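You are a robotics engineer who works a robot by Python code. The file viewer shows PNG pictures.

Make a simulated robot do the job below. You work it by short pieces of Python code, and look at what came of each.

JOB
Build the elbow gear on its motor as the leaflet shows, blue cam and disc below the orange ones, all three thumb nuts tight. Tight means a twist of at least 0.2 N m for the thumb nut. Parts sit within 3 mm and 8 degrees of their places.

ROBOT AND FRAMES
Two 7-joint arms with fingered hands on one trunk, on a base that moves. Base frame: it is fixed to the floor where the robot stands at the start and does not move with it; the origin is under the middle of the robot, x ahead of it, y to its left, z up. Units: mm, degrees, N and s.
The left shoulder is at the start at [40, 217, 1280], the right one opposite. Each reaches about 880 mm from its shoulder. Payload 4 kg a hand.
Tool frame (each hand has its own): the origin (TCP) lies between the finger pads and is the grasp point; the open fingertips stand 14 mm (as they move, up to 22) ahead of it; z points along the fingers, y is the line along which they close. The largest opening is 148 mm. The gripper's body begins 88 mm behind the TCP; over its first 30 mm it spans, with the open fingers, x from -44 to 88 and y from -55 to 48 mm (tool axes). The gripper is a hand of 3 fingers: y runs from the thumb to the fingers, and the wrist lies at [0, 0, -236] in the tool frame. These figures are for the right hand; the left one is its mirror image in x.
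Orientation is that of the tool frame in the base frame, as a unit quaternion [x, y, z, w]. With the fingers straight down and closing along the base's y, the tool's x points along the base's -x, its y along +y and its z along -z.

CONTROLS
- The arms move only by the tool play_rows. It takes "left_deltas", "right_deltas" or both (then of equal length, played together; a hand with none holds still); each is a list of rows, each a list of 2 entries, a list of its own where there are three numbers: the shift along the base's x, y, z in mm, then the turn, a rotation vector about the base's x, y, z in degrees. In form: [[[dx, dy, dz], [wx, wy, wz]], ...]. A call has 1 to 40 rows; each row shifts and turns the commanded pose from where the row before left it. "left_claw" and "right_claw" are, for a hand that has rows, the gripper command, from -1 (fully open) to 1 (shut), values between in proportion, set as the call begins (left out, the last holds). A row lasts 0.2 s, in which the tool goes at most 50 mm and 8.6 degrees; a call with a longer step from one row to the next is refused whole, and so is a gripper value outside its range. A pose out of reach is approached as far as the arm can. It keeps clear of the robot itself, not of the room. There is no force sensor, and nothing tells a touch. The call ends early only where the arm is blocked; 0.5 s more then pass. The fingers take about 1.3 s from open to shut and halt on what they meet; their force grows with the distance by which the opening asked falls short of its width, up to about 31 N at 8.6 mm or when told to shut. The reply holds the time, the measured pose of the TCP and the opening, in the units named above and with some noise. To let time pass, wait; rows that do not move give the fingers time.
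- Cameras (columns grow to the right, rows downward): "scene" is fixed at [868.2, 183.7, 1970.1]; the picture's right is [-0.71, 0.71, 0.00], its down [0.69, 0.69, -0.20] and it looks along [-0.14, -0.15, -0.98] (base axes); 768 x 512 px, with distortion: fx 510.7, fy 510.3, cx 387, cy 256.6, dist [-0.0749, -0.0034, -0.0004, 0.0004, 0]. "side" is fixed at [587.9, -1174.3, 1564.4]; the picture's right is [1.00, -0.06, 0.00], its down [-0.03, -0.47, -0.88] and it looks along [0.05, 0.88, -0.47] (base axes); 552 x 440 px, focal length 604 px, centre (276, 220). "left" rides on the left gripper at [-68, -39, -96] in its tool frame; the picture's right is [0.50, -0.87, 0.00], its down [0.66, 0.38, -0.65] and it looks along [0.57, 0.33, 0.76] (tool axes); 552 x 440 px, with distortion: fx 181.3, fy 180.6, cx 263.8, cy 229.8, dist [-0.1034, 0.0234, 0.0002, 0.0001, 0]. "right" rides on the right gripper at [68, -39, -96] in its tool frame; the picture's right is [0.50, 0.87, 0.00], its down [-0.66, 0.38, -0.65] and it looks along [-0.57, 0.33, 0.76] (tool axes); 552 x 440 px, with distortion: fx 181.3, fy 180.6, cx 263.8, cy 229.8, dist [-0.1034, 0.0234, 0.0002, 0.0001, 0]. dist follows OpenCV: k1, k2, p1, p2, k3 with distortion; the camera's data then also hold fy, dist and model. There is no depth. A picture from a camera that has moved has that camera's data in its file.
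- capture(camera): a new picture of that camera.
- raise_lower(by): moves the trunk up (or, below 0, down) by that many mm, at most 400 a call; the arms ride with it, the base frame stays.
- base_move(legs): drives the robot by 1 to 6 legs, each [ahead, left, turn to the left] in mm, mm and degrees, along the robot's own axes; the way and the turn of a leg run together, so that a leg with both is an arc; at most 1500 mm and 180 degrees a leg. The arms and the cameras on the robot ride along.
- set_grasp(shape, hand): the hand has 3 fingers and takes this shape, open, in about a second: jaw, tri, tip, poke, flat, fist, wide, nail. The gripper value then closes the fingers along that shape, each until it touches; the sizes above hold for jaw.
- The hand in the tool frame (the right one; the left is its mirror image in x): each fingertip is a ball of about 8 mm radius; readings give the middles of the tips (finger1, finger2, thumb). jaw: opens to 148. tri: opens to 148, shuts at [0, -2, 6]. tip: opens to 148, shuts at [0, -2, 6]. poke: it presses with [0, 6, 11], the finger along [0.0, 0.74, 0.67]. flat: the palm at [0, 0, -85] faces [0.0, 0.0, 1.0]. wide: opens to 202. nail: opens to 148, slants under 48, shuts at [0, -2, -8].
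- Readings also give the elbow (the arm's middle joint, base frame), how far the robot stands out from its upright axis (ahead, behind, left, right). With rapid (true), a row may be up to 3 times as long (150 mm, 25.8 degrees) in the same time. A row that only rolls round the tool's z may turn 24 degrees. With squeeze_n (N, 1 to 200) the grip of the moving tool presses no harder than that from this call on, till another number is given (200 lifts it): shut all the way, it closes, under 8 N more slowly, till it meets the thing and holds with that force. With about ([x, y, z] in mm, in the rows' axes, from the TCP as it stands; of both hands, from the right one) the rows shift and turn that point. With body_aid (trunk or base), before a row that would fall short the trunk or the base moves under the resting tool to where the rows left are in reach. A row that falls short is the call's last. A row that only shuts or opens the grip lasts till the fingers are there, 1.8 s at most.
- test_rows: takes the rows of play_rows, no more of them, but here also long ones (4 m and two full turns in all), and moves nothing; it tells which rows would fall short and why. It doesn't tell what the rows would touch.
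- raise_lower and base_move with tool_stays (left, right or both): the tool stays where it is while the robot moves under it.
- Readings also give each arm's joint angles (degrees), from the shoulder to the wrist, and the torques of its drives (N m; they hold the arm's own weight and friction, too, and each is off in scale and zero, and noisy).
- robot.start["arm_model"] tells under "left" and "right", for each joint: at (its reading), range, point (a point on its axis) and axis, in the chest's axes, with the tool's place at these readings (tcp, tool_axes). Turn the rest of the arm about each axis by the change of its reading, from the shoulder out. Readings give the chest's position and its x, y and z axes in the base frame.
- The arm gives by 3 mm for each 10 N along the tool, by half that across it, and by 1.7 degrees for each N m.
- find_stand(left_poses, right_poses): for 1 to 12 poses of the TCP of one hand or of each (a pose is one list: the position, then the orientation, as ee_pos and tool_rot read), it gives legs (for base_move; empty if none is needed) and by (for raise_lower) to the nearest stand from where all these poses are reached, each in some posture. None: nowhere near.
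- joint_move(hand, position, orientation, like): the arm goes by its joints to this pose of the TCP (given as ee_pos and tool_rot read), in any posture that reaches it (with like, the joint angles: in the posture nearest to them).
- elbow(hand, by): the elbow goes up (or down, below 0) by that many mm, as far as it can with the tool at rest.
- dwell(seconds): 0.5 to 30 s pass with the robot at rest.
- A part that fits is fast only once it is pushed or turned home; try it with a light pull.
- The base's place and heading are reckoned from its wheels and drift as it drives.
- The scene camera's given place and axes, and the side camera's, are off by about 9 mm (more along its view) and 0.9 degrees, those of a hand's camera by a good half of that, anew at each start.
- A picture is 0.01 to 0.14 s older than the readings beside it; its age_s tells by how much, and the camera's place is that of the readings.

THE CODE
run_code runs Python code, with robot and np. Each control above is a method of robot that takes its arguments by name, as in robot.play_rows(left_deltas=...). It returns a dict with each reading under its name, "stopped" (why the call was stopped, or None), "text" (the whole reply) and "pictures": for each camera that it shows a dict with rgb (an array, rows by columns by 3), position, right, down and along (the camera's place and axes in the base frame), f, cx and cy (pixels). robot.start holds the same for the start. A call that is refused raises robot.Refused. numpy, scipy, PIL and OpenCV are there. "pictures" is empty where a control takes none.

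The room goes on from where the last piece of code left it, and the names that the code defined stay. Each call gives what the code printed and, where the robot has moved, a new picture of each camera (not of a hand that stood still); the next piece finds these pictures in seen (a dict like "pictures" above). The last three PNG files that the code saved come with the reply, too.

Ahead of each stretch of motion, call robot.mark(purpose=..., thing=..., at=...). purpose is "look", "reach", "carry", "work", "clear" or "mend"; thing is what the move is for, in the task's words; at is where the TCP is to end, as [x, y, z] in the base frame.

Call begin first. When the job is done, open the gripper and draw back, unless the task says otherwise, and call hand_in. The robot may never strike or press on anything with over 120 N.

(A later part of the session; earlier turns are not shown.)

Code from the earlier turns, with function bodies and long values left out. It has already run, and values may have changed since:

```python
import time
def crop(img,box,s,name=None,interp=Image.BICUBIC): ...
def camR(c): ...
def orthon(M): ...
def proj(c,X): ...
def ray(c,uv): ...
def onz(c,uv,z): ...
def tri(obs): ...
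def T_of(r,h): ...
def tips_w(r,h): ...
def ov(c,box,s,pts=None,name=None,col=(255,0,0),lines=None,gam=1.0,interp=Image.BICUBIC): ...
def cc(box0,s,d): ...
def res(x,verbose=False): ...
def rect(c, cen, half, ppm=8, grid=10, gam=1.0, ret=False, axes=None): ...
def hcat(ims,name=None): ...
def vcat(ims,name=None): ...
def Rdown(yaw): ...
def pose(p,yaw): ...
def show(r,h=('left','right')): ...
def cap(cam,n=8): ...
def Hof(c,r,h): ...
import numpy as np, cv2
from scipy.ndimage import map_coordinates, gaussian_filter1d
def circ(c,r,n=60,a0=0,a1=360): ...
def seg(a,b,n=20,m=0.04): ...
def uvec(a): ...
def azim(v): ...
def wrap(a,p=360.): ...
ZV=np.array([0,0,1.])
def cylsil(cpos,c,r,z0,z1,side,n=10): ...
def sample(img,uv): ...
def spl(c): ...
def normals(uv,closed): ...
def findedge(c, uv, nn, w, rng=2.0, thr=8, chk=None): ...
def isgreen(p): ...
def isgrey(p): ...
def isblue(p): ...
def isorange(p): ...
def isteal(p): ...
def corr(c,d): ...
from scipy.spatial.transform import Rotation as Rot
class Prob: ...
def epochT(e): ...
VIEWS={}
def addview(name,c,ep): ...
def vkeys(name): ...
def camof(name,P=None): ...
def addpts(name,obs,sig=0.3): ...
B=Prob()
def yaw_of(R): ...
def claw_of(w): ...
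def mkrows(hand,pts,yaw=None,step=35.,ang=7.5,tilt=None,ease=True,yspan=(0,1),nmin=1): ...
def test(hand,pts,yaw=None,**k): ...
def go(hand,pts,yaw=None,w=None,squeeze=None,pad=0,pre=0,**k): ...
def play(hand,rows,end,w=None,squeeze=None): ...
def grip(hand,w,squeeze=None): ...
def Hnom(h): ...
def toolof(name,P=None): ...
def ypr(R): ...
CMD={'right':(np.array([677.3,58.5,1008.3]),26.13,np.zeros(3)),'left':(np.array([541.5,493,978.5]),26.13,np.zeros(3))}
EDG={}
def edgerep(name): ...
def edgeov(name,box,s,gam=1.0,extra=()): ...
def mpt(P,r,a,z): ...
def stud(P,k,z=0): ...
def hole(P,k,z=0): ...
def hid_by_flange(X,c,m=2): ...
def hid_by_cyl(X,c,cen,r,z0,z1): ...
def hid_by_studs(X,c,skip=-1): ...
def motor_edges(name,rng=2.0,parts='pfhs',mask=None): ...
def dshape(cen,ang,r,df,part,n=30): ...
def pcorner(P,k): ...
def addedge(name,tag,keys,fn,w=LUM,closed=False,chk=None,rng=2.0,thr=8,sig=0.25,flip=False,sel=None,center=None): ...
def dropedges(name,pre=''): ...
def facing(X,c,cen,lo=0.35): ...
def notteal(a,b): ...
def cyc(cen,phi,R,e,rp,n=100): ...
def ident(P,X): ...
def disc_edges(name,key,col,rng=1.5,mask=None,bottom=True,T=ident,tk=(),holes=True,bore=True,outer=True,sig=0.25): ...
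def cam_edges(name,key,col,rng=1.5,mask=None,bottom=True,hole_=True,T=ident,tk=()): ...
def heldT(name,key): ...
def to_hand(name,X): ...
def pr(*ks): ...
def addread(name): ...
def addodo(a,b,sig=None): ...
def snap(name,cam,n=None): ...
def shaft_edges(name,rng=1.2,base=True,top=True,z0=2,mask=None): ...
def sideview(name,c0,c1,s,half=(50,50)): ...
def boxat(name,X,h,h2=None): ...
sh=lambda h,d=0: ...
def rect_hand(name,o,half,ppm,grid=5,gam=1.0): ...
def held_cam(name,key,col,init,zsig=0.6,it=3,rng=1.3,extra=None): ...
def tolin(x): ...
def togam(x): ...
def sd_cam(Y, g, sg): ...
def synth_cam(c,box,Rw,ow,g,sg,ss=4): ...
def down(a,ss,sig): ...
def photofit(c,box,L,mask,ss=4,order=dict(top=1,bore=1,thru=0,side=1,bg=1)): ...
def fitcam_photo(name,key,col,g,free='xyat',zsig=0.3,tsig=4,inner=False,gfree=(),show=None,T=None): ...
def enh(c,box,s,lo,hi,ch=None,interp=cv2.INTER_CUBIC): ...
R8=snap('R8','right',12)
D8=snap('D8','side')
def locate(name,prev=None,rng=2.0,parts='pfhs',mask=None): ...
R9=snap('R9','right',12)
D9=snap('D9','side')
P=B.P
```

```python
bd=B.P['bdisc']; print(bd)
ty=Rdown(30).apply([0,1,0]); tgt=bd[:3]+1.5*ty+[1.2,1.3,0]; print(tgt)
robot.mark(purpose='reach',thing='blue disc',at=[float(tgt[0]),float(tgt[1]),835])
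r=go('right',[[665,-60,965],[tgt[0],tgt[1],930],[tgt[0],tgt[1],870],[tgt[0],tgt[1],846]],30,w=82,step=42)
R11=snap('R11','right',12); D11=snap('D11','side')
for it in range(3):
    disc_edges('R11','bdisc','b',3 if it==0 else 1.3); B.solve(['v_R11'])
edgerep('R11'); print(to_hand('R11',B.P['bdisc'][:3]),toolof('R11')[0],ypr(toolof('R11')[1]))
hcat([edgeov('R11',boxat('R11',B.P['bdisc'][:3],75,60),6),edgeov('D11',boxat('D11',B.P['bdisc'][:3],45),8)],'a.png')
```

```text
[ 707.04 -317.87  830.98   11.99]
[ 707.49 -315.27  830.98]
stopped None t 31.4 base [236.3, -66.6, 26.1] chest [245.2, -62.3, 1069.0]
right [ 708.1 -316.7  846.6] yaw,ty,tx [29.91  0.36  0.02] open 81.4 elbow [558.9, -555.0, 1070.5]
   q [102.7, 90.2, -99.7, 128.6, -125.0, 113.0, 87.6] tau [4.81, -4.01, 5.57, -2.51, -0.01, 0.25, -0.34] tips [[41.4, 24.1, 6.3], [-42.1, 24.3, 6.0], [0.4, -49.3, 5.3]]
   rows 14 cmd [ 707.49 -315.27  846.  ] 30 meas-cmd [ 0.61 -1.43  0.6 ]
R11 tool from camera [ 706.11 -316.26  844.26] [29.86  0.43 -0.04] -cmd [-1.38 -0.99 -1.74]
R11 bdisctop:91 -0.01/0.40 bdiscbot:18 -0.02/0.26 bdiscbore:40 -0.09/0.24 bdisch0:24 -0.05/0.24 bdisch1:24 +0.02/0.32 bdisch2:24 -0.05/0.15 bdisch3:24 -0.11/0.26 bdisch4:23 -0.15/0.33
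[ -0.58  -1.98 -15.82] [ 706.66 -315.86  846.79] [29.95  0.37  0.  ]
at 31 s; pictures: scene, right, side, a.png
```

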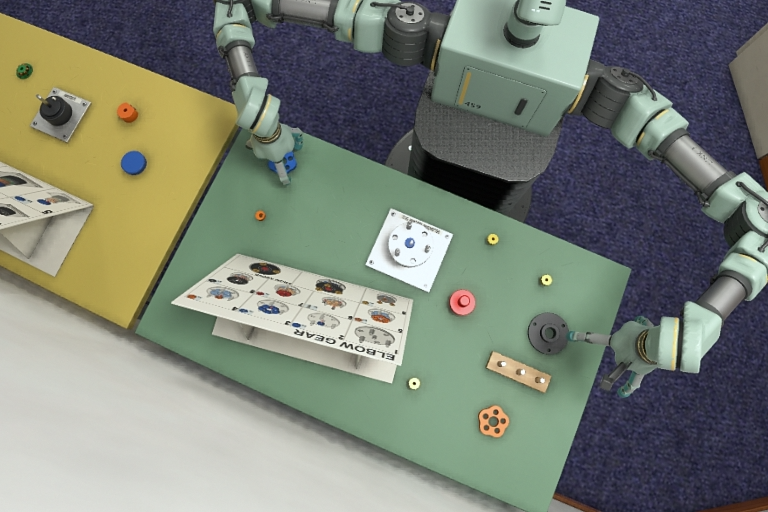

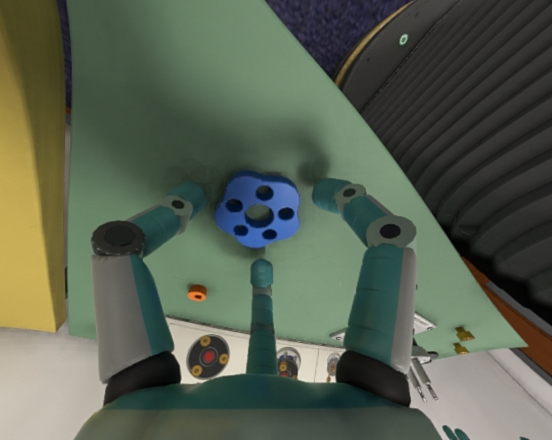

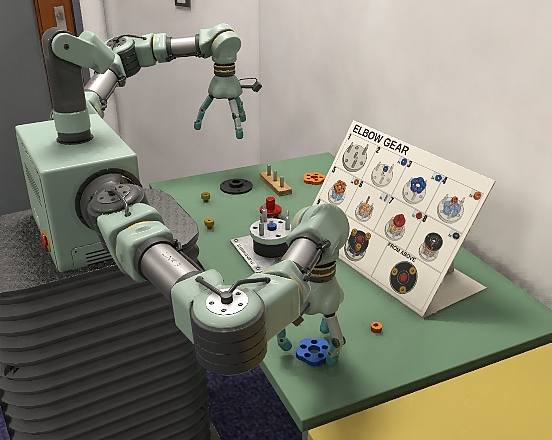

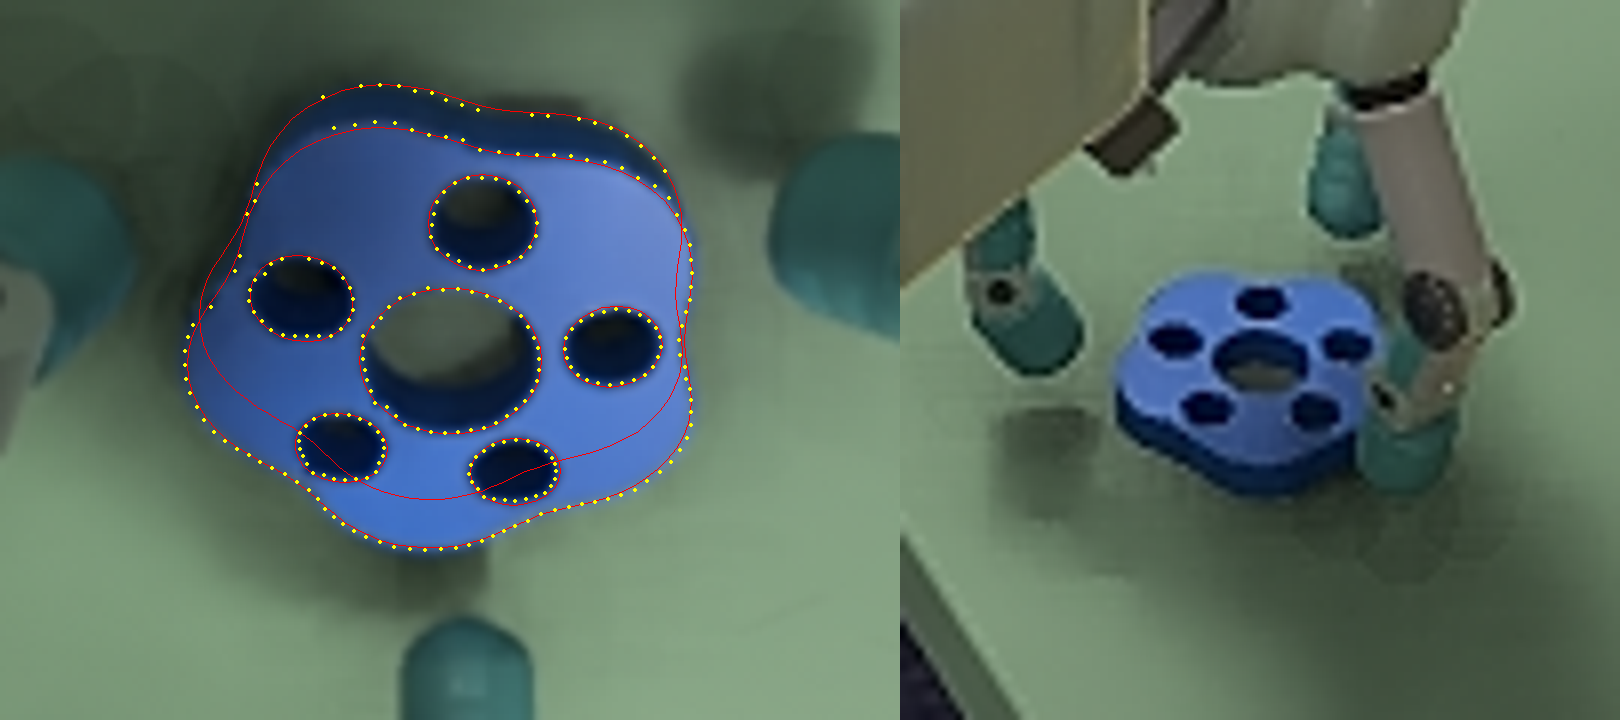

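```python
c0=CMD['right'][0]
r=go('right',[[c0[0]-0.6,c0[1]-0.9,834.4]],30,step=7)
r=grip('right',0,15)
R12=snap('R12','right',12); D12=snap('D12','side')
lib11=r'''
def held_disc(name,key,col,init,zsig=1.0,rngs=(4,2,1.3,1.3),tsig=2.0,bottom=False):
    B.par(key,init,[8,8,zsig,30]); B.par(key+'_t',[0,0],tsig); T=heldT(name,key)
    for rg in rngs:
        disc_edges(name,key,col,rg,T=T,tk=[key+'_t','v_'+name],bottom=bottom); B.solve([key,key+'_t'])
    pr(key,key+'_t'); print('   centre top',T(B.P,B.P[key][None,:3])[0],'hole azimuth',wrap(B.P[key][3]+ypr(toolof(name)[1])[0],72))
    return T
'''
open('lib11.py','w').write(lib11); exec(lib11)
T=held_disc('R12','hd12','b',[0,0,-4.3,12-30]); edgerep('R12')
hcat([edgeov('R12',boxat('R12',B.P['bdisc'][:3],75,60),6),edgeov('D12',boxat('D12',B.P['bdisc'][:3],45),8)],'a.png')
```

```text
stopped None t 32.2 base [236.3, -66.6, 26.1] chest [245.2, -62.5, 1069.0]
right [ 706.3 -318.1  836.3] yaw,ty,tx [29.91  0.44 -0.12] open 81.4 elbow [555.3, -558.2, 1071.8]
   q [101.4, 90.5, -100.4, 128.8, -125.1, 110.7, 88.7] tau [4.16, -2.89, 5.5, -1.52, -0.01, 0.04, -0.26] tips [[41.4, 24.1, 6.3], [-42.1, 24.3, 6.0], [0.4, -49.3, 5.3]]
   rows 2 cmd [ 706.89 -316.17  834.4 ] 30 meas-cmd [-0.59 -1.93  1.9 ]
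stopped None t 34.0 base [236.3, -66.6, 26.1] chest [245.2, -62.4, 1069.0]
right [ 706.2 -318.1  836.1] yaw,ty,tx [29.91  0.36  0.02] open 58.6 elbow [555.3, -558.2, 1071.8]
   q [101.4, 90.5, -100.5, 128.9, -125.2, 110.6, 88.7] tau [3.71, -3.57, 6.13, -2.45, -0.04, 0.1, -0.37] tips [[32.0, 18.4, 6.4], [-32.4, 19.1, 6.2], [0.1, -37.2, 5.5]]
   rows 1 cmd [ 706.89 -316.17  834.4 ] 30 meas-cmd [-0.69 -1.93  1.7 ]
R12 tool from camera [ 705.7  -316.97  835.11] [29.99  0.4  -0.1 ] -cmd [-1.19 -0.8   0.71]
   hd12 [  0.85  -2.26  -5.12 -18.51] sd [0.11 0.06 0.15 0.1 ]
   hd12_t [0.33 0.17] sd [0.16 0.16]
   centre top [ 707.54 -318.51  829.99] hole azimuth 11.478742751409648
R12 hd12top:67 -0.07/0.45 hd12bore:39 -0.03/0.21 hd12h0:24 +0.03/0.25 hd12h1:24 +0.11/0.19 hd12h2:24 -0.16/0.10 hd12h3:22 -0.20/0.26 hd12h4:20 -0.14/0.25
at 34 s; pictures: scene, right, side, a.png
```

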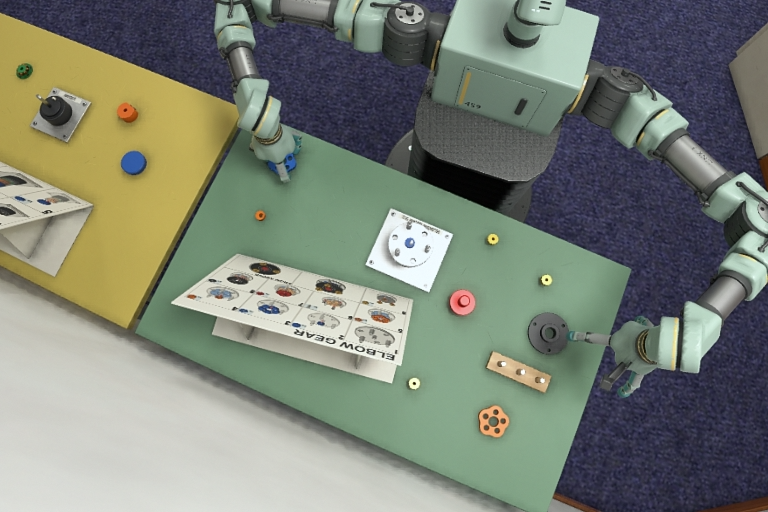

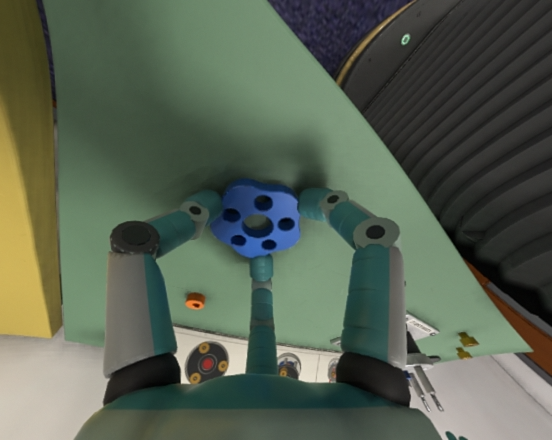

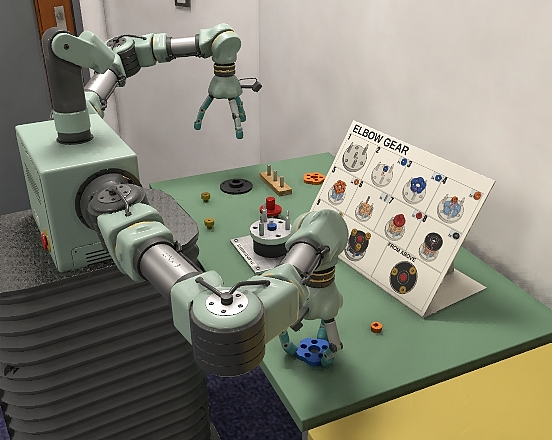

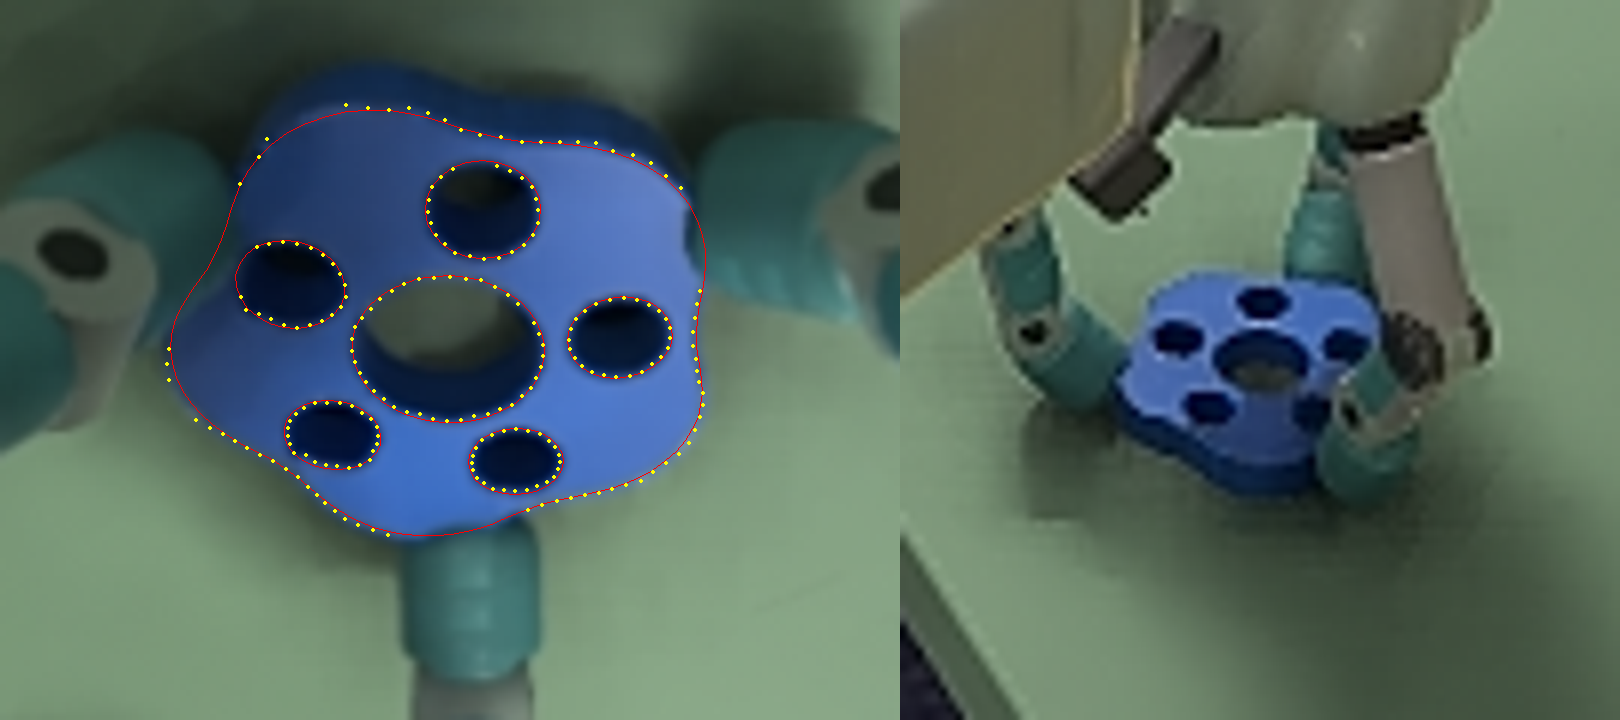

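```python
B.term(('tie','hd12'),['hd12','v_R12','bdisc'],lambda P:(heldT('R12','hd12')(P,P['hd12'][None,:3])[0]-P['bdisc'][:3])/[1,1,0.3])
addodo('R11','R12'); 
for k in [k for k in EDG if k[0]=='R6' and k[1].startswith('hb6')]: EDG.pop(k); B.terms.pop(('e',)+k)
dropedges('R10','bcs'); dropedges('D10','bcs')
t=time.time(); B.solve(it=3); print(time.time()-t)
pr('mot','zm','zt','he_right','discg','hd12','hd12_t','bdisc','ring','rs','rh','eb_right','camg')
P=B.P; E=2.35
def disc_goal(col):
    a0=B.P['mot'][2]-90; th=a0 if col=='b' else a0+180
    return mpt(B.P,0,0,B.P['zm'][0]+(10 if col=='b' else 20))+E*uvec(th), a0
def aim(hpos,hang,gpos,gang,yaw0,period):
    yaw=yaw0+wrap(gang-hang-yaw0,period); return gpos-Rot.from_euler('z',yaw,degrees=True).apply(hpos),yaw
g,a=disc_goal('b'); tp,yw=aim(P['hd12'][:3],P['hd12'][3],g,a,22,72); print(tp,yw)
robot.mark(purpose='carry',thing='blue disc',at=[float(v) for v in tp])
c0=CMD['right'][0]; tx,ty_=tp[0]+0.4,tp[1]+1.6
r=go('right',[[c0[0],c0[1],900],[680,-150,975],[tx,ty_,985],[tx,ty_,951]],yw,step=40)
R13=snap('R13','right',12); D13=snap('D13','side')
def notdisc(name,key,r=38):
    cen=heldT(name,key)(B.P,B.P[key][None,:3])[0]
    return lambda X,c,uv:~hid_by_cyl(X,c,cen,r,cen[2]-11,cen[2]+1)
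T=held_disc('R13','hd13','b',P['hd12'])
locate('R13',rng=3,mask=notdisc('R13','hd13'))
print(T(P,P['hd13'][None,:3]),g)
hcat([edgeov('R13',(175,60,365,280),4),edgeov('D13',(225,170,315,260),9)],'a.png')
```

```text
4.149789094924927
   mot [647.29  48.8   21.24] sd [0.32 0.34 0.07]
   zm [881.3] sd [0.62]
   zt [820.06] sd [0.64]
   he_right [ 2.25 -4.37 -2.89  0.1  -0.04  0.94] sd [0.37 0.5  0.48 0.04 0.05 0.05]
   discg [ 2.39  6.43 10.81 20.4   6.32 11.58] sd [0.04 0.06 0.13 0.04 0.03 0.04]
   hd12 [  0.61  -2.14  -4.62 -18.53] sd [0.34 0.32 0.61 0.12]
   hd12_t [0.25 0.18] sd [0.16 0.16]
   bdisc [ 706.81 -318.2   830.87   11.73] sd [0.4  0.36 0.63 0.11]
   ring [37.79] sd [0.05]
   rs [5.62] sd [0.03]
   rh [6.32] sd [0.03]
   eb_right [0.52] sd [0.03]
   camg [10.45 10.76  2.27  5.65  3.57] sd [0.04 0.12 0.06 0.04 0.07]
[646.79  48.37 895.92] 21.767181497249396
stopped None t 38.5 base [236.3, -66.6, 26.1] chest [244.9, -60.6, 1067.6]
right [646.8  48.5 952.1] yaw,ty,tx [21.68  0.09 -0.13] open 58.0 elbow [727.3, -216.6, 1157.0]
   q [104.4, 26.6, -85.0, 112.8, -113.3, 117.4, 142.5] tau [13.99, -0.32, 6.54, -3.92, 0.0, 0.04, -0.27] tips [[32.0, 18.4, 6.4], [-32.7, 18.4, 5.7], [0.1, -37.2, 5.5]]
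   rows 16 cmd [647.19  49.97 951.  ] 21.767181497249396 meas-cmd [-0.39 -1.47  1.1 ]
R13 tool from camera [648.28  49.06 952.19] [21.72  0.04 -0.17] -cmd [ 1.09 -0.91  1.19]
   hd13 [  1.18  -2.33  -5.39 -18.78] sd [0.11 0.06 0.15 0.11]
   hd13_t [ 0.9  -1.27] sd [0.17 0.19]
   centre top [650.24  47.32 946.8 ] hole azimuth 2.941924252928615
R13 tool [647.02  48.63 952.17] [21.73  0.05 -0.21] -cmd [-0.17 -1.34  1.17] sd [0.14 0.14 0.12]
[[648.98  46.88 946.78]] [648.15  46.61 891.3 ]
at 39 s; pictures: scene, right, side, a.png
```

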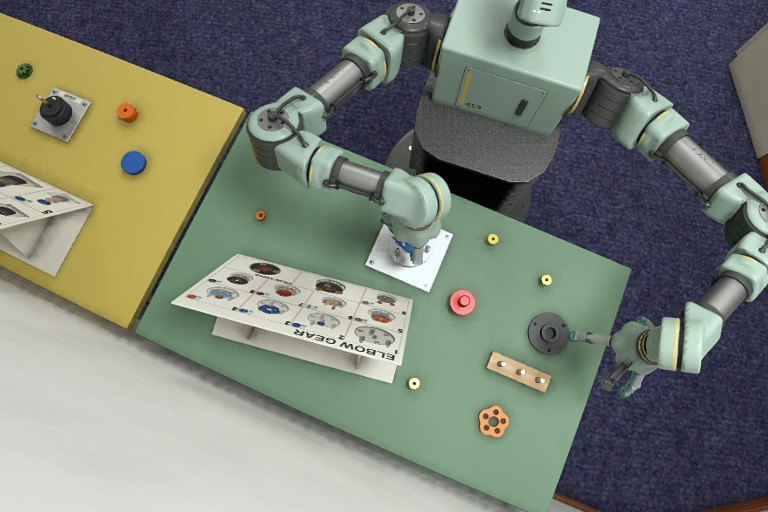

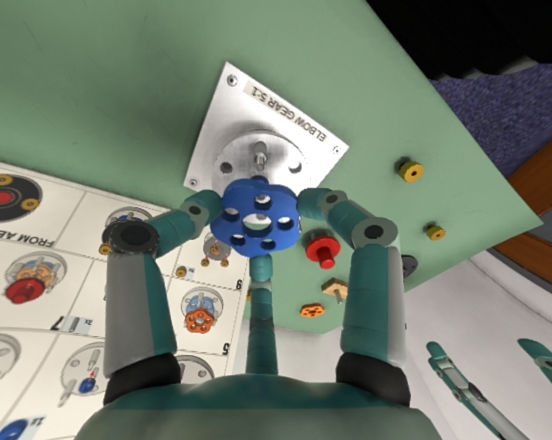

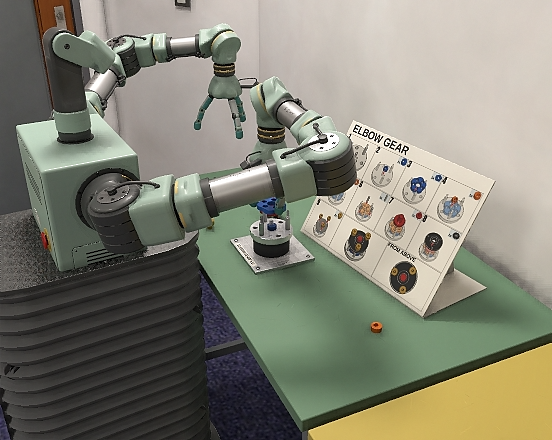

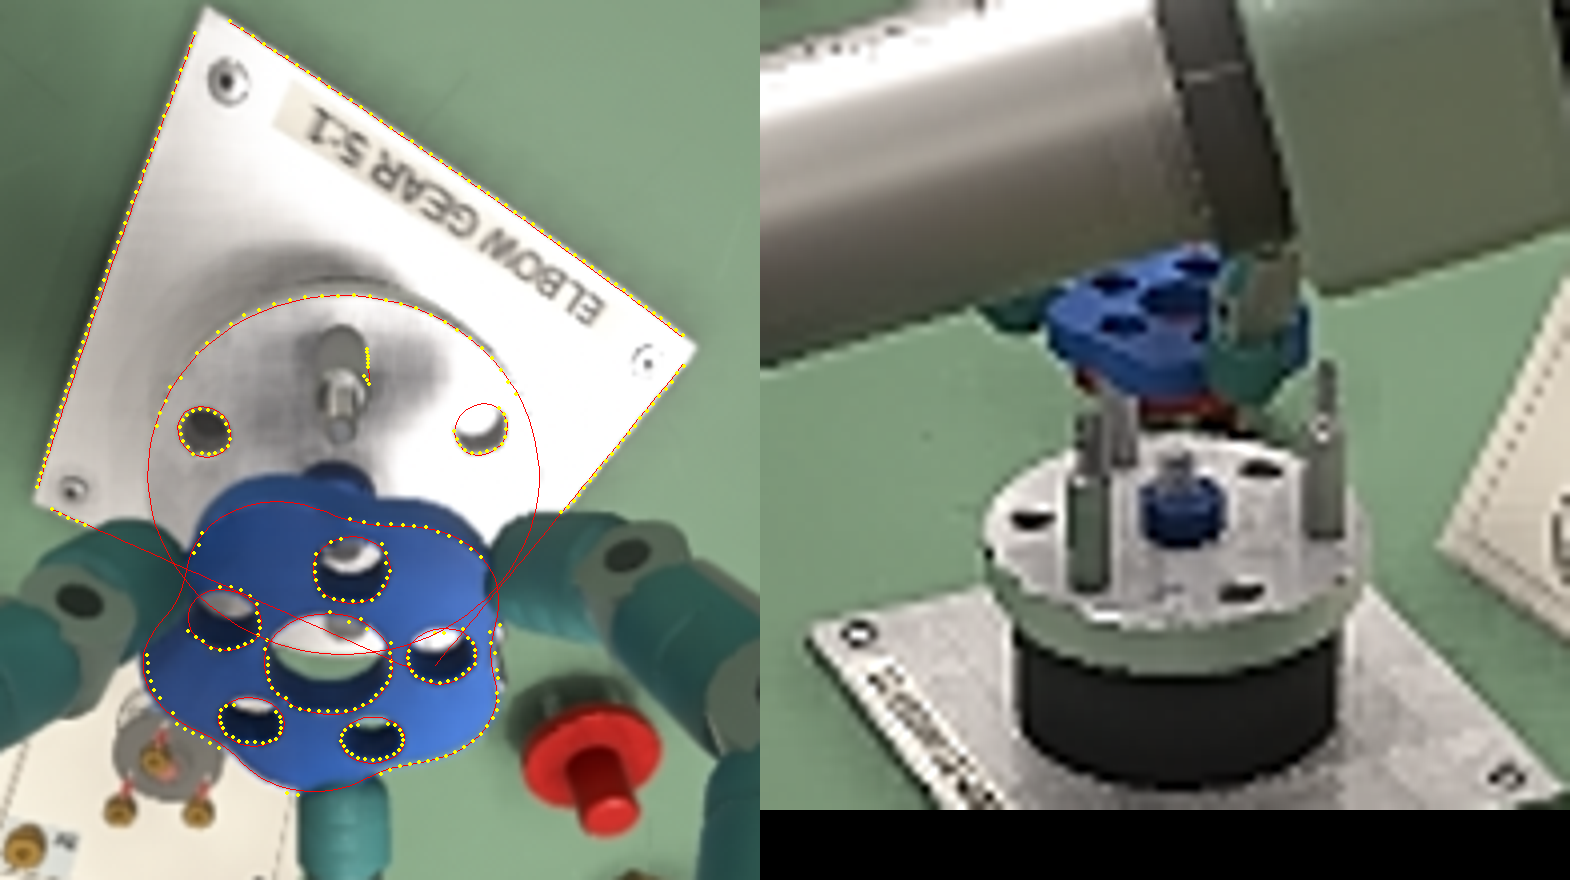

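```python
lib12=r'''
def findedge(c,uv,nn,w,rng=2.0,thr=8,chk=None):
    s=np.arange(-rng-1.5,rng+1.51,0.1); P=uv[:,None,:]+s[None,:,None]*nn[:,None,:]
    col=sample(spl(c),P); g=gaussian_filter1d(col,4,axis=1,order=1,mode='nearest')*10
    g=np.abs(g@np.array([.299,.587,.114])) if w is None else -(g@np.array(w,float))
    g2=g[:,15:-15]; k=g2.argmax(1)+15; i=np.arange(len(uv))
    ok=(k>15)&(k<len(s)-16)&(g[i,k]>thr)
    a,b,d=g[i,k-1],g[i,k],g[i,k+1]; off=s[k]+0.1*0.5*(a-d)/(a-2*b+d-1e-12)
    H,W=c['rgb'].shape[:2]; e=uv+off[:,None]*nn
    ok&=(e[:,0]>2)&(e[:,0]<W-2)&(e[:,1]>2)&(e[:,1]<H-2)
    if chk is not None: ok&=chk(sample(spl(c),e-1.8*nn),sample(spl(c),e+1.8*nn))
    return e,ok
def disc_edges(name,key,col,rng=1.5,mask=None,bottom=True,T=ident,tk=(),holes=True,bore=True,outer=True,sig=0.25):
    m=(lambda X,c,uv:np.ones(len(X),bool)) if mask is None else mask
    isc=isblue if col=='b' else isorange; ks=[key,'discg']+list(tk); w=None; thr=9
    cen=lambda P:P[key][:3]; out=lambda P,dz=0:cyc(cen(P)-dz*ZV,P[key][3]+(0 if col=='b' else 36),38.,P['discg'][0],P['discg'][1]-(0.5 if dz else 0),140)
    C=lambda P,X:T(P,cen(P)[None])
    if outer: addedge(name,key+'top',ks,lambda P,c:T(P,out(P)),w,True,lambda a,b:isc(a)&~isteal(b),rng,thr,center=C,sig=sig*1.3,sel=m)
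    if bottom: addedge(name,key+'bot',ks,lambda P,c:T(P,out(P,P['discg'][2])),w,True,lambda a,b:~isteal(b)&~isc(b),rng,thr,center=C,sel=lambda X,c,uv:m(X,c,uv)&facing(X,c,C(B.P,0)[0],0.7),sig=0.4)
    if bore: addedge(name,key+'bore',ks,lambda P,c:T(P,circ(cen(P),P['discg'][5],40)),w,True,lambda a,b:isc(b)&~isteal(a),rng,thr,center=C,sig=sig,sel=m)
    if holes:
      for k in range(5):
        hc=lambda P,k=k:cen(P)+P['discg'][3]*uvec(P[key][3]+72*k)
        addedge(name,key+'h%d'%k,ks,lambda P,c,hc=hc:T(P,circ(hc(P),P['discg'][4],24)),w,True,lambda a,b:isc(b)&~isteal(a),rng,thr,center=lambda P,X,hc=hc:T(P,hc(P)[None]),sig=sig,sel=m)
'''
open('lib12.py','w').write(lib12); exec(lib12)
for it in range(2):
    disc_edges('R11','bdisc','b',1.3); disc_edges('D11','bdisc','b',1.0); disc_edges('D0','bdisc','b',1.0); disc_edges('S0','bdisc','b',1.0,bottom=False)
    disc_edges('R12','hd12','b',1.3,T=heldT('R12','hd12'),tk=['hd12_t','v_R12']); disc_edges('R13','hd13','b',1.3,T=heldT('R13','hd13'),tk=['hd13_t','v_R13'])
    disc_edges('D13','hd13','b',1.0,T=heldT('R13','hd13'),tk=['hd13_t','v_R13'],mask=lambda X,c,uv:(uv[:,0]<276)&(uv[:,1]>201))
    B.solve(it=3)
pr('mot','zm','zt','he_right','discg','hd12','hd12_t','hd13','hd13_t','eb_right','eb_side'); edgerep('R13'); edgerep('R12'); edgerep('D13')
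g,a=disc_goal('b'); T=heldT('R13','hd13'); print(T(P,P['hd13'][None,:3]),g,a,wrap(P['hd13'][3]+ypr(toolof('R13')[1])[0]-a,72),toolof('R13')[0],ypr(toolof('R13')[1]))
hcat([edgeov('R13',(205,170,310,265),8,gam=0.7),edgeov('D13',(250,188,295,225),18)],'a.png')
```

```text
mot [647.37  48.75  21.24] sd [0.31 0.34 0.07]
   zm [881.55] sd [0.54]
   zt [820.61] sd [0.56]
   he_right [ 2.18 -4.11 -3.27  0.13 -0.04  0.93] sd [0.37 0.44 0.44 0.04 0.05 0.05]
   discg [ 2.43  6.31 10.42 20.5   6.31 11.62] sd [0.04 0.06 0.11 0.04 0.02 0.03]
   hd12 [  1.09  -1.98  -4.97 -18.54] sd [0.33 0.31 0.53 0.13]
   hd12_t [0.42 0.06] sd [0.18 0.17]
   hd13 [  1.25  -2.46  -4.77 -18.76] sd [0.32 0.31 0.52 0.13]
   hd13_t [-0.08 -0.27] sd [0.17 0.16]
   eb_right [0.39] sd [0.03]
   eb_side [0.23] sd [0.02]
R13 pl0:50 -0.06/0.21 pl1:5 +0.03/0.12 pl2:22 -0.10/0.17 pl3:50 +0.02/0.17 fl:30 +0.06/0.41 h0:20 +0.20/0.26 h2:14 -0.11/0.17 s2-1:9 -0.03/0.42 hd13top:72 -0.22/0.46 hd13bot:27 +0.14/0.17 hd13bore:38 +0.11/0.40 hd13h0:23 +0.16/0.32 hd13h1:20 -0.03/0.20 hd13h2:24 -0.07/0.22 hd13h3:22 +0.24/0.44 hd13h4:19 +0.10/0.31
R12 hd12top:65 +0.01/0.41 hd12bot:11 +0.19/0.12 hd12bore:31 +0.06/0.28 hd12h0:24 +0.14/0.28 hd12h1:24 +0.10/0.17 hd12h2:24 -0.13/0.11 hd12h3:23 -0.12/0.22 hd12h4:22 +0.03/0.32
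D13 hd13top:38 -0.04/0.40 hd13bot:19 -0.14/0.32 hd13bore:23 -0.08/0.31 hd13h2:13 +0.04/0.21 hd13h3:24 -0.00/0.19 hd13h4:8 -0.10/0.19
[[649.16  46.82 947.33]] [648.22  46.56 891.55] -68.75863558495463 -0.27352367234092867 [647.09  48.66 952.1 ] [21.73  0.05 -0.2 ]
at 39 s; pictures: a.png
```

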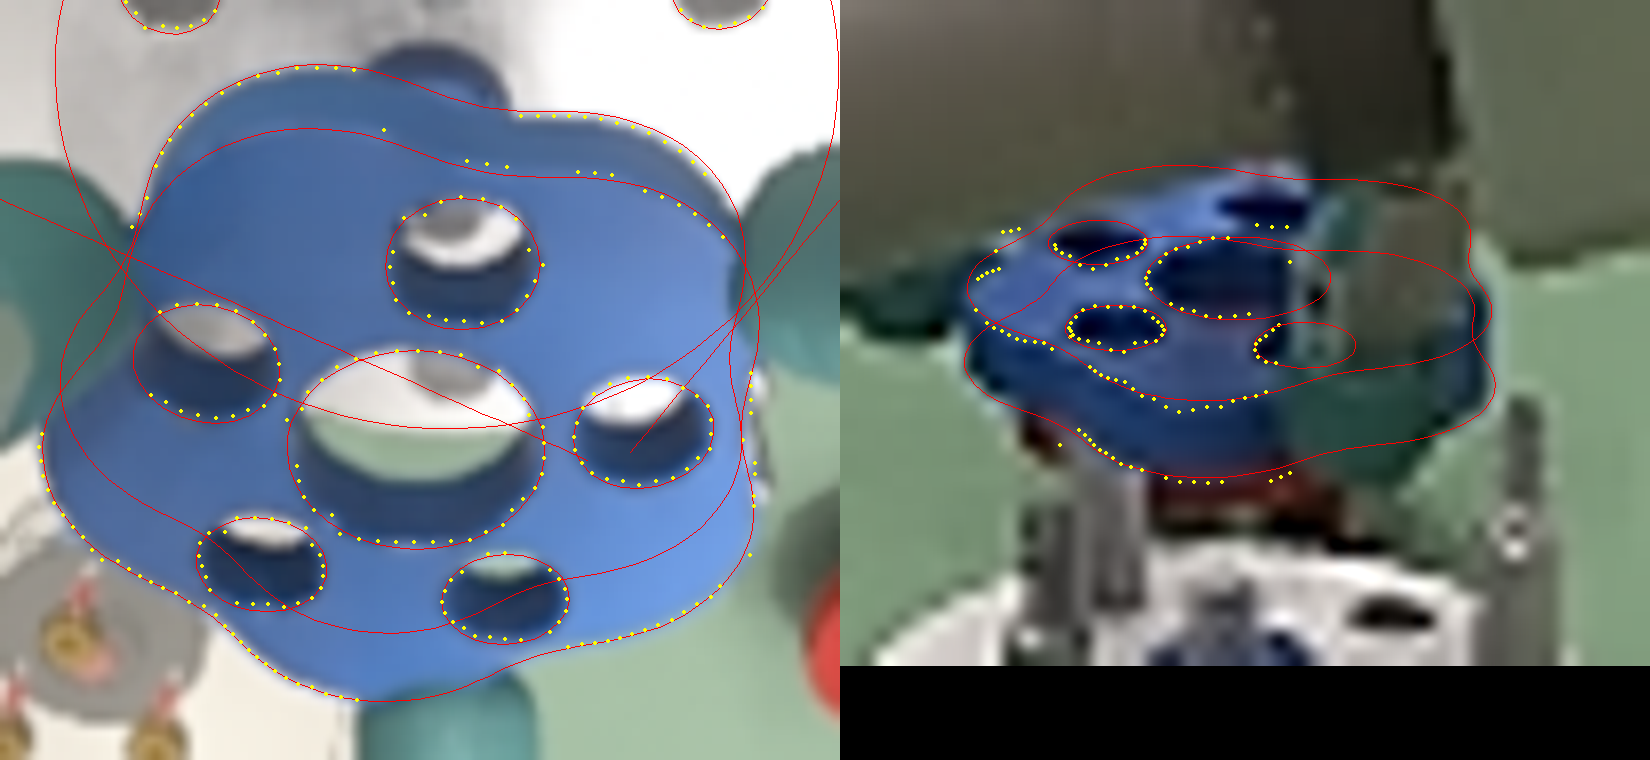

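```python
E=2.43
def disc_state(name,key,col,prev,dname=None,dmask=None):
    T=held_disc(name,key,col,B.P[prev],rngs=(2,1.3,1.3),bottom=True)
    locate(name,rng=2.5,mask=notdisc(name,key))
    g,a=disc_goal(col); X=T(B.P,B.P[key][None,:3])[0]; da=wrap(a-B.P[key][3]-ypr(toolof(name)[1])[0],72)
    print('   to goal',g-X,'turn',da); return g-X,da
c0=CMD['right'][0]
r=go('right',[[c0[0]-0.9,c0[1]-0.25,940],[c0[0]-0.9,c0[1]-0.25,931]],CMD['right'][1]+0.27,step=6)
R14=snap('R14','right',12); D14=snap('D14','side')
d,da=disc_state('R14','hd14','b','hd13')
hcat([edgeov('R14',(190,120,330,270),5,gam=0.7),edgeov('D14',(245,195,300,245),15,extra=[circ(stud(P,k,P['zm'][0]+z),5.5) for k in range(3) for z in(0,30,48)])],'a.png')
```

```text
stopped None t 40.0 base [236.3, -66.6, 26.1] chest [245.0, -60.6, 1067.6]
right [647.   48.5 932.7] yaw,ty,tx [21.68  0.09 -0.13] open 58.5 elbow [731.6, -217.8, 1141.6]
   q [102.0, 26.8, -85.8, 114.3, -115.0, 115.9, 144.2] tau [14.11, -0.57, 6.63, -3.48, 0.03, 0.06, -0.39] tips [[32.5, 17.5, 6.1], [-32.7, 18.4, 5.7], [0.1, -37.2, 5.5]]
   rows 5 cmd [646.29  49.72 931.  ] 22.037181497249396 meas-cmd [ 0.71 -1.22  1.7 ]
R14 tool from camera [645.21  47.78 930.47] [21.81  0.02 -0.2 ] -cmd [-1.08 -1.94 -0.53]
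   hd14 [  1.15  -2.66  -4.7  -18.57] sd [0.1  0.06 0.14 0.11]
   hd14_t [-0.05 -0.25] sd [0.17 0.17]
   centre top [647.27  45.72 925.78] hole azimuth 3.2393346283240305
R14 tool [646.21  47.71 931.35] [21.74  0.04 -0.18] -cmd [-0.08 -2.02  0.35] sd [0.12 0.13 0.11]
   to goal [ -0.01   0.84 -35.1 ] turn 0.07543677823339578
at 40 s; pictures: scene, right, side, a.png
```

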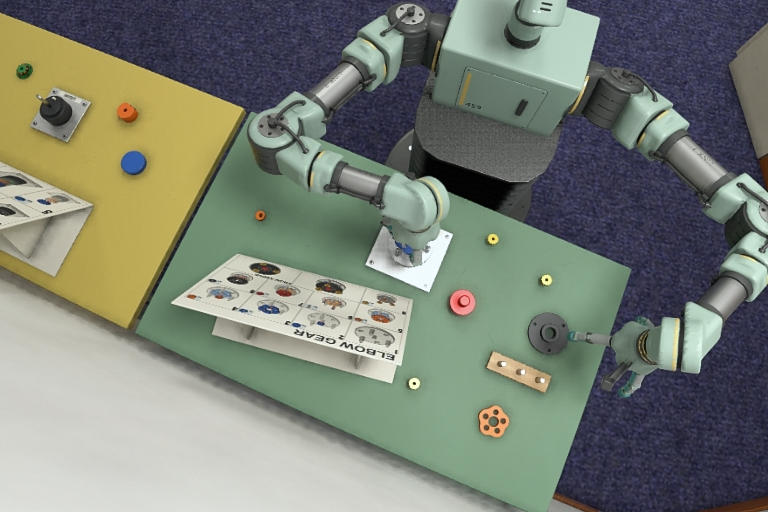

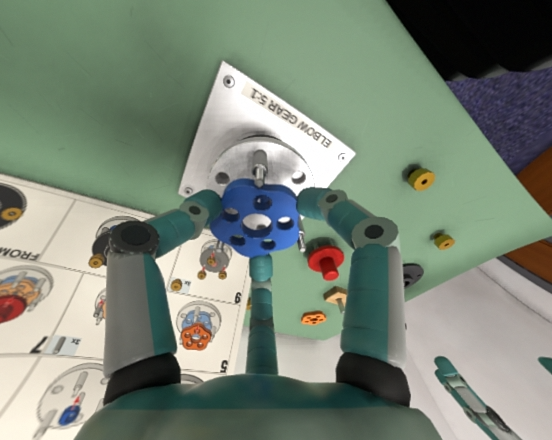

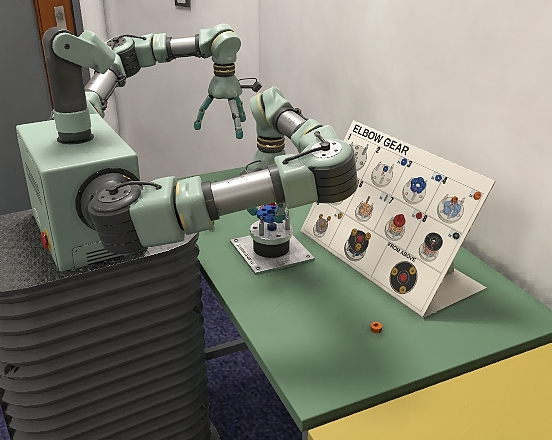

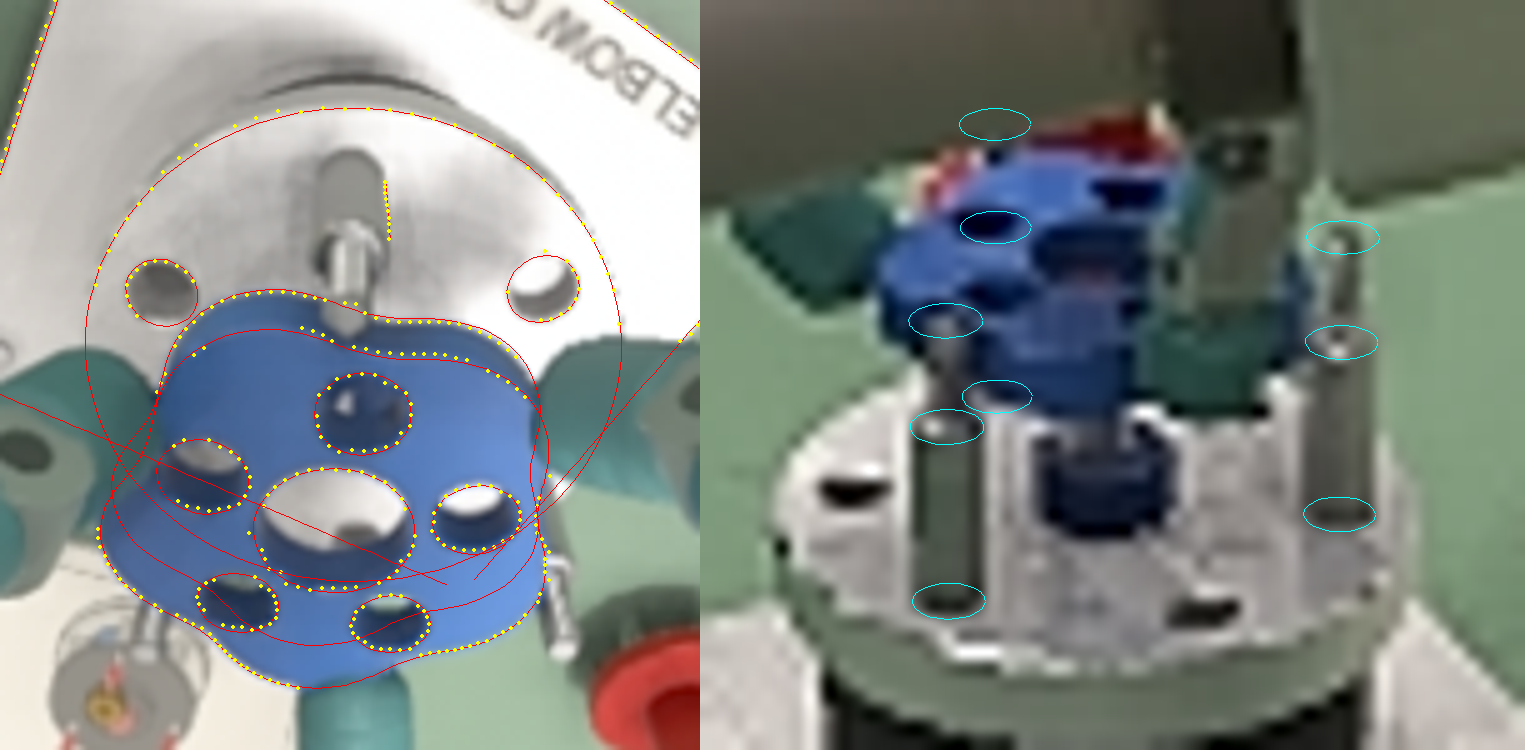

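```python
c0=CMD['right'][0]
r=go('right',[[c0[0],c0[1]+0.8,930],[c0[0],c0[1]+0.8,927],[c0[0],c0[1]+0.8,909]],step=3)
R15=snap('R15','right',12); D15=snap('D15','side')
d,da=disc_state('R15','hd15','b','hd14')
hcat([edgeov('R15',(190,120,330,270),5,gam=0.7),edgeov('D15',(245,195,300,245),15)],'a.png')
```

```text
stopped None t 42.3 base [236.3, -66.6, 26.1] chest [245.0, -60.6, 1067.6]
right [645.6  49.7 910.9] yaw,ty,tx [21.68  0.09 -0.13] open 58.7 elbow [736.2, -214.6, 1124.6]
   q [99.5, 26.7, -86.8, 115.2, -116.9, 114.2, 145.8] tau [14.7, -1.57, 6.21, -3.97, -0.23, 0.0, -0.25] tips [[31.5, 17.1, 4.9], [-32.2, 17.9, 4.7], [-0.2, -38.1, 6.1]]
   rows 10 cmd [646.29  50.52 909.  ] 22.037181497249396 meas-cmd [-0.69 -0.82  1.9 ]
R15 tool from camera [644.54  49.55 908.91] [21.73 -0.   -0.18] -cmd [-1.75 -0.98 -0.09]
   hd15 [  1.02  -3.13  -4.96 -18.27] sd [0.1  0.06 0.14 0.14]
   hd15_t [ 0.23 -0.74] sd [0.2  0.18]
   centre top [646.64  47.01 903.96] hole azimuth 3.4593357530301247
R15 tool [645.75  49.18 909.52] [21.74  0.03 -0.16] -cmd [-0.54 -1.34  0.52] sd [0.12 0.12 0.1 ]
   to goal [  0.4   -0.16 -13.01] turn -0.2308876046226942
at 42 s; pictures: scene, right, side, a.png
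```

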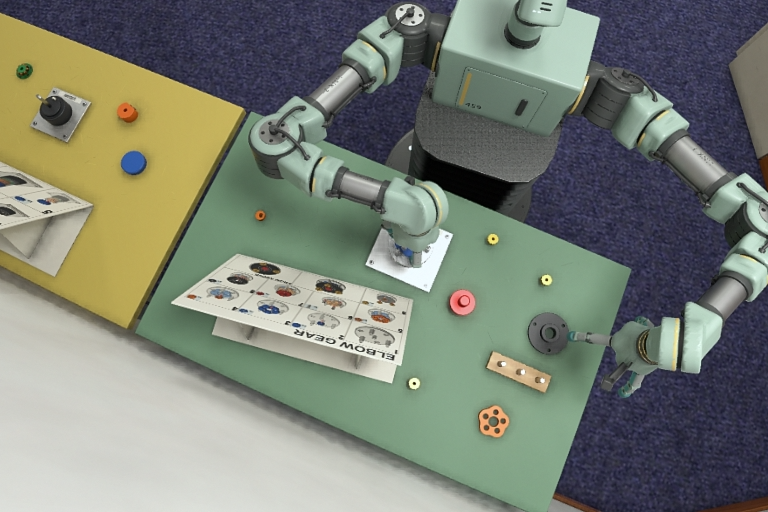

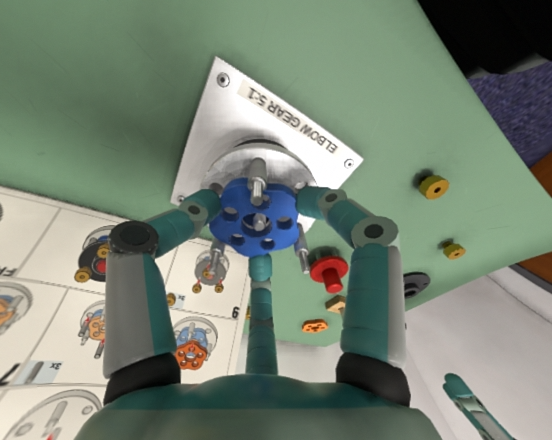

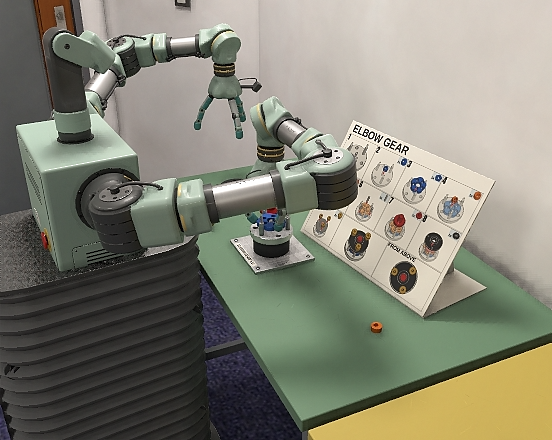

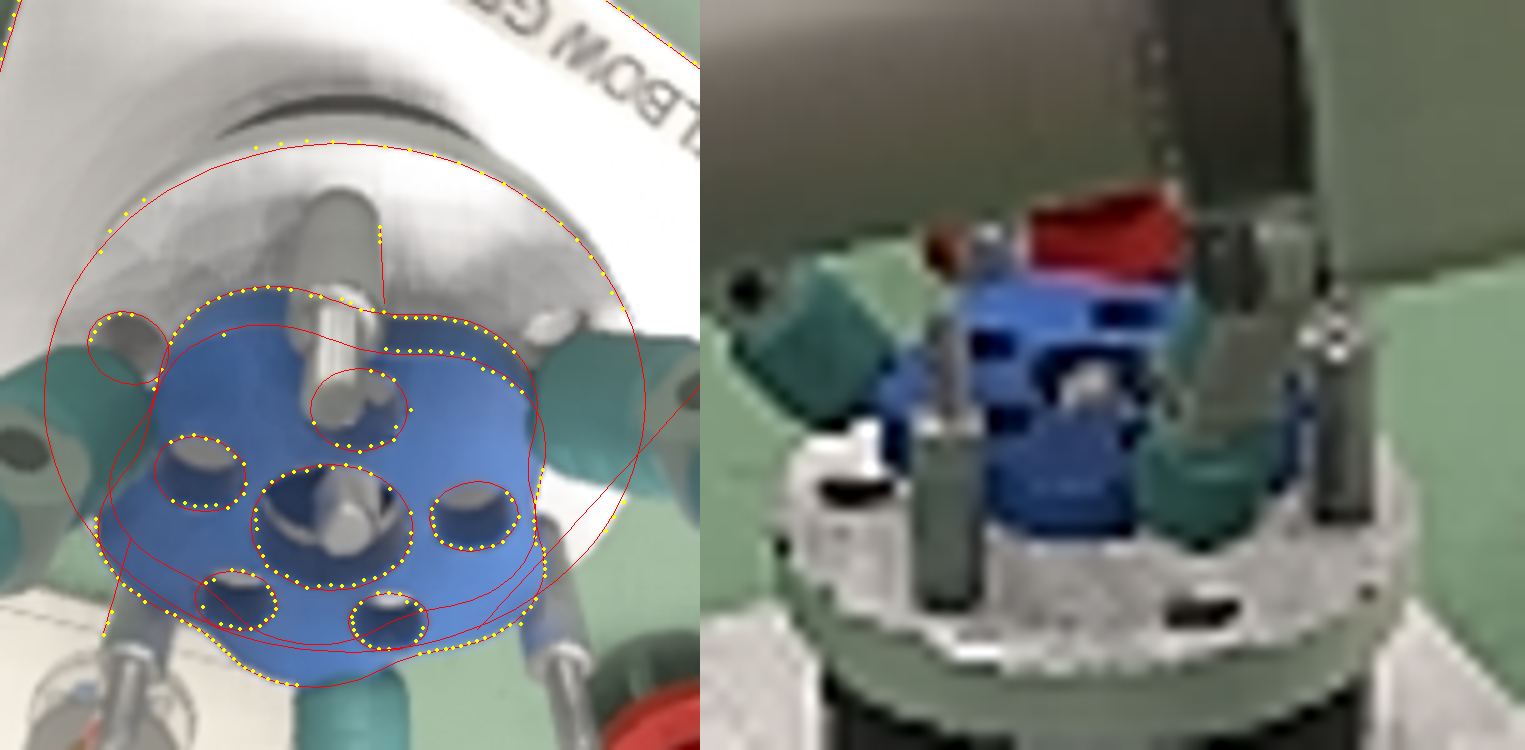

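```python
c0=CMD['right'][0]
r=go('right',[[c0[0]+0.4,c0[1]-0.15,908],[c0[0]+0.4,c0[1]-0.15,906],[c0[0]+0.4,c0[1]-0.15,894.5]],step=2.2)
R16=snap('R16','right',12); D16=snap('D16','side')
d,da=disc_state('R16','hd16','b','hd15')
hcat([edgeov('R16',(190,130,330,280),5,gam=0.7),edgeov('D16',(245,195,300,245),15)],'a.png')
```

```text
stopped None t 44.3 base [236.3, -66.6, 26.1] chest [244.6, -60.4, 1067.6]
right [645.4  48.7 896.5] yaw,ty,tx [21.79  0.07 -0.25] open 59.4 elbow [734.5, -218.0, 1116.8]
   q [98.0, 26.9, -87.4, 115.7, -118.1, 113.1, 146.4] tau [12.91, -0.88, 5.7, -3.64, -0.08, 0.28, -0.41] tips [[31.5, 17.1, 4.9], [-33.3, 16.7, 5.1], [-0.2, -38.1, 6.1]]
   rows 9 cmd [646.69  50.37 894.5 ] 22.037181497249396 meas-cmd [-1.29 -1.67  2.  ]
R16 tool from camera [646.18  50.07 896.34] [21.8  -0.07 -0.2 ] -cmd [-0.51 -0.31  1.84]
   hd16 [  1.05  -3.33  -4.32 -18.33] sd [0.1  0.06 0.15 0.14]
   hd16_t [ 0.07 -0.4 ] sd [0.2 0.2]
   centre top [648.4   47.34 892.03] hole azimuth 3.4663410159791823
R16 tool [646.09  49.   896.32] [21.8   0.07 -0.19] -cmd [-0.6  -1.38  1.82] sd [0.1  0.11 0.08]
   to goal [-0.04  0.21 -0.45] turn -0.22428254429634364
at 44 s; pictures: scene, right, side, a.png
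```

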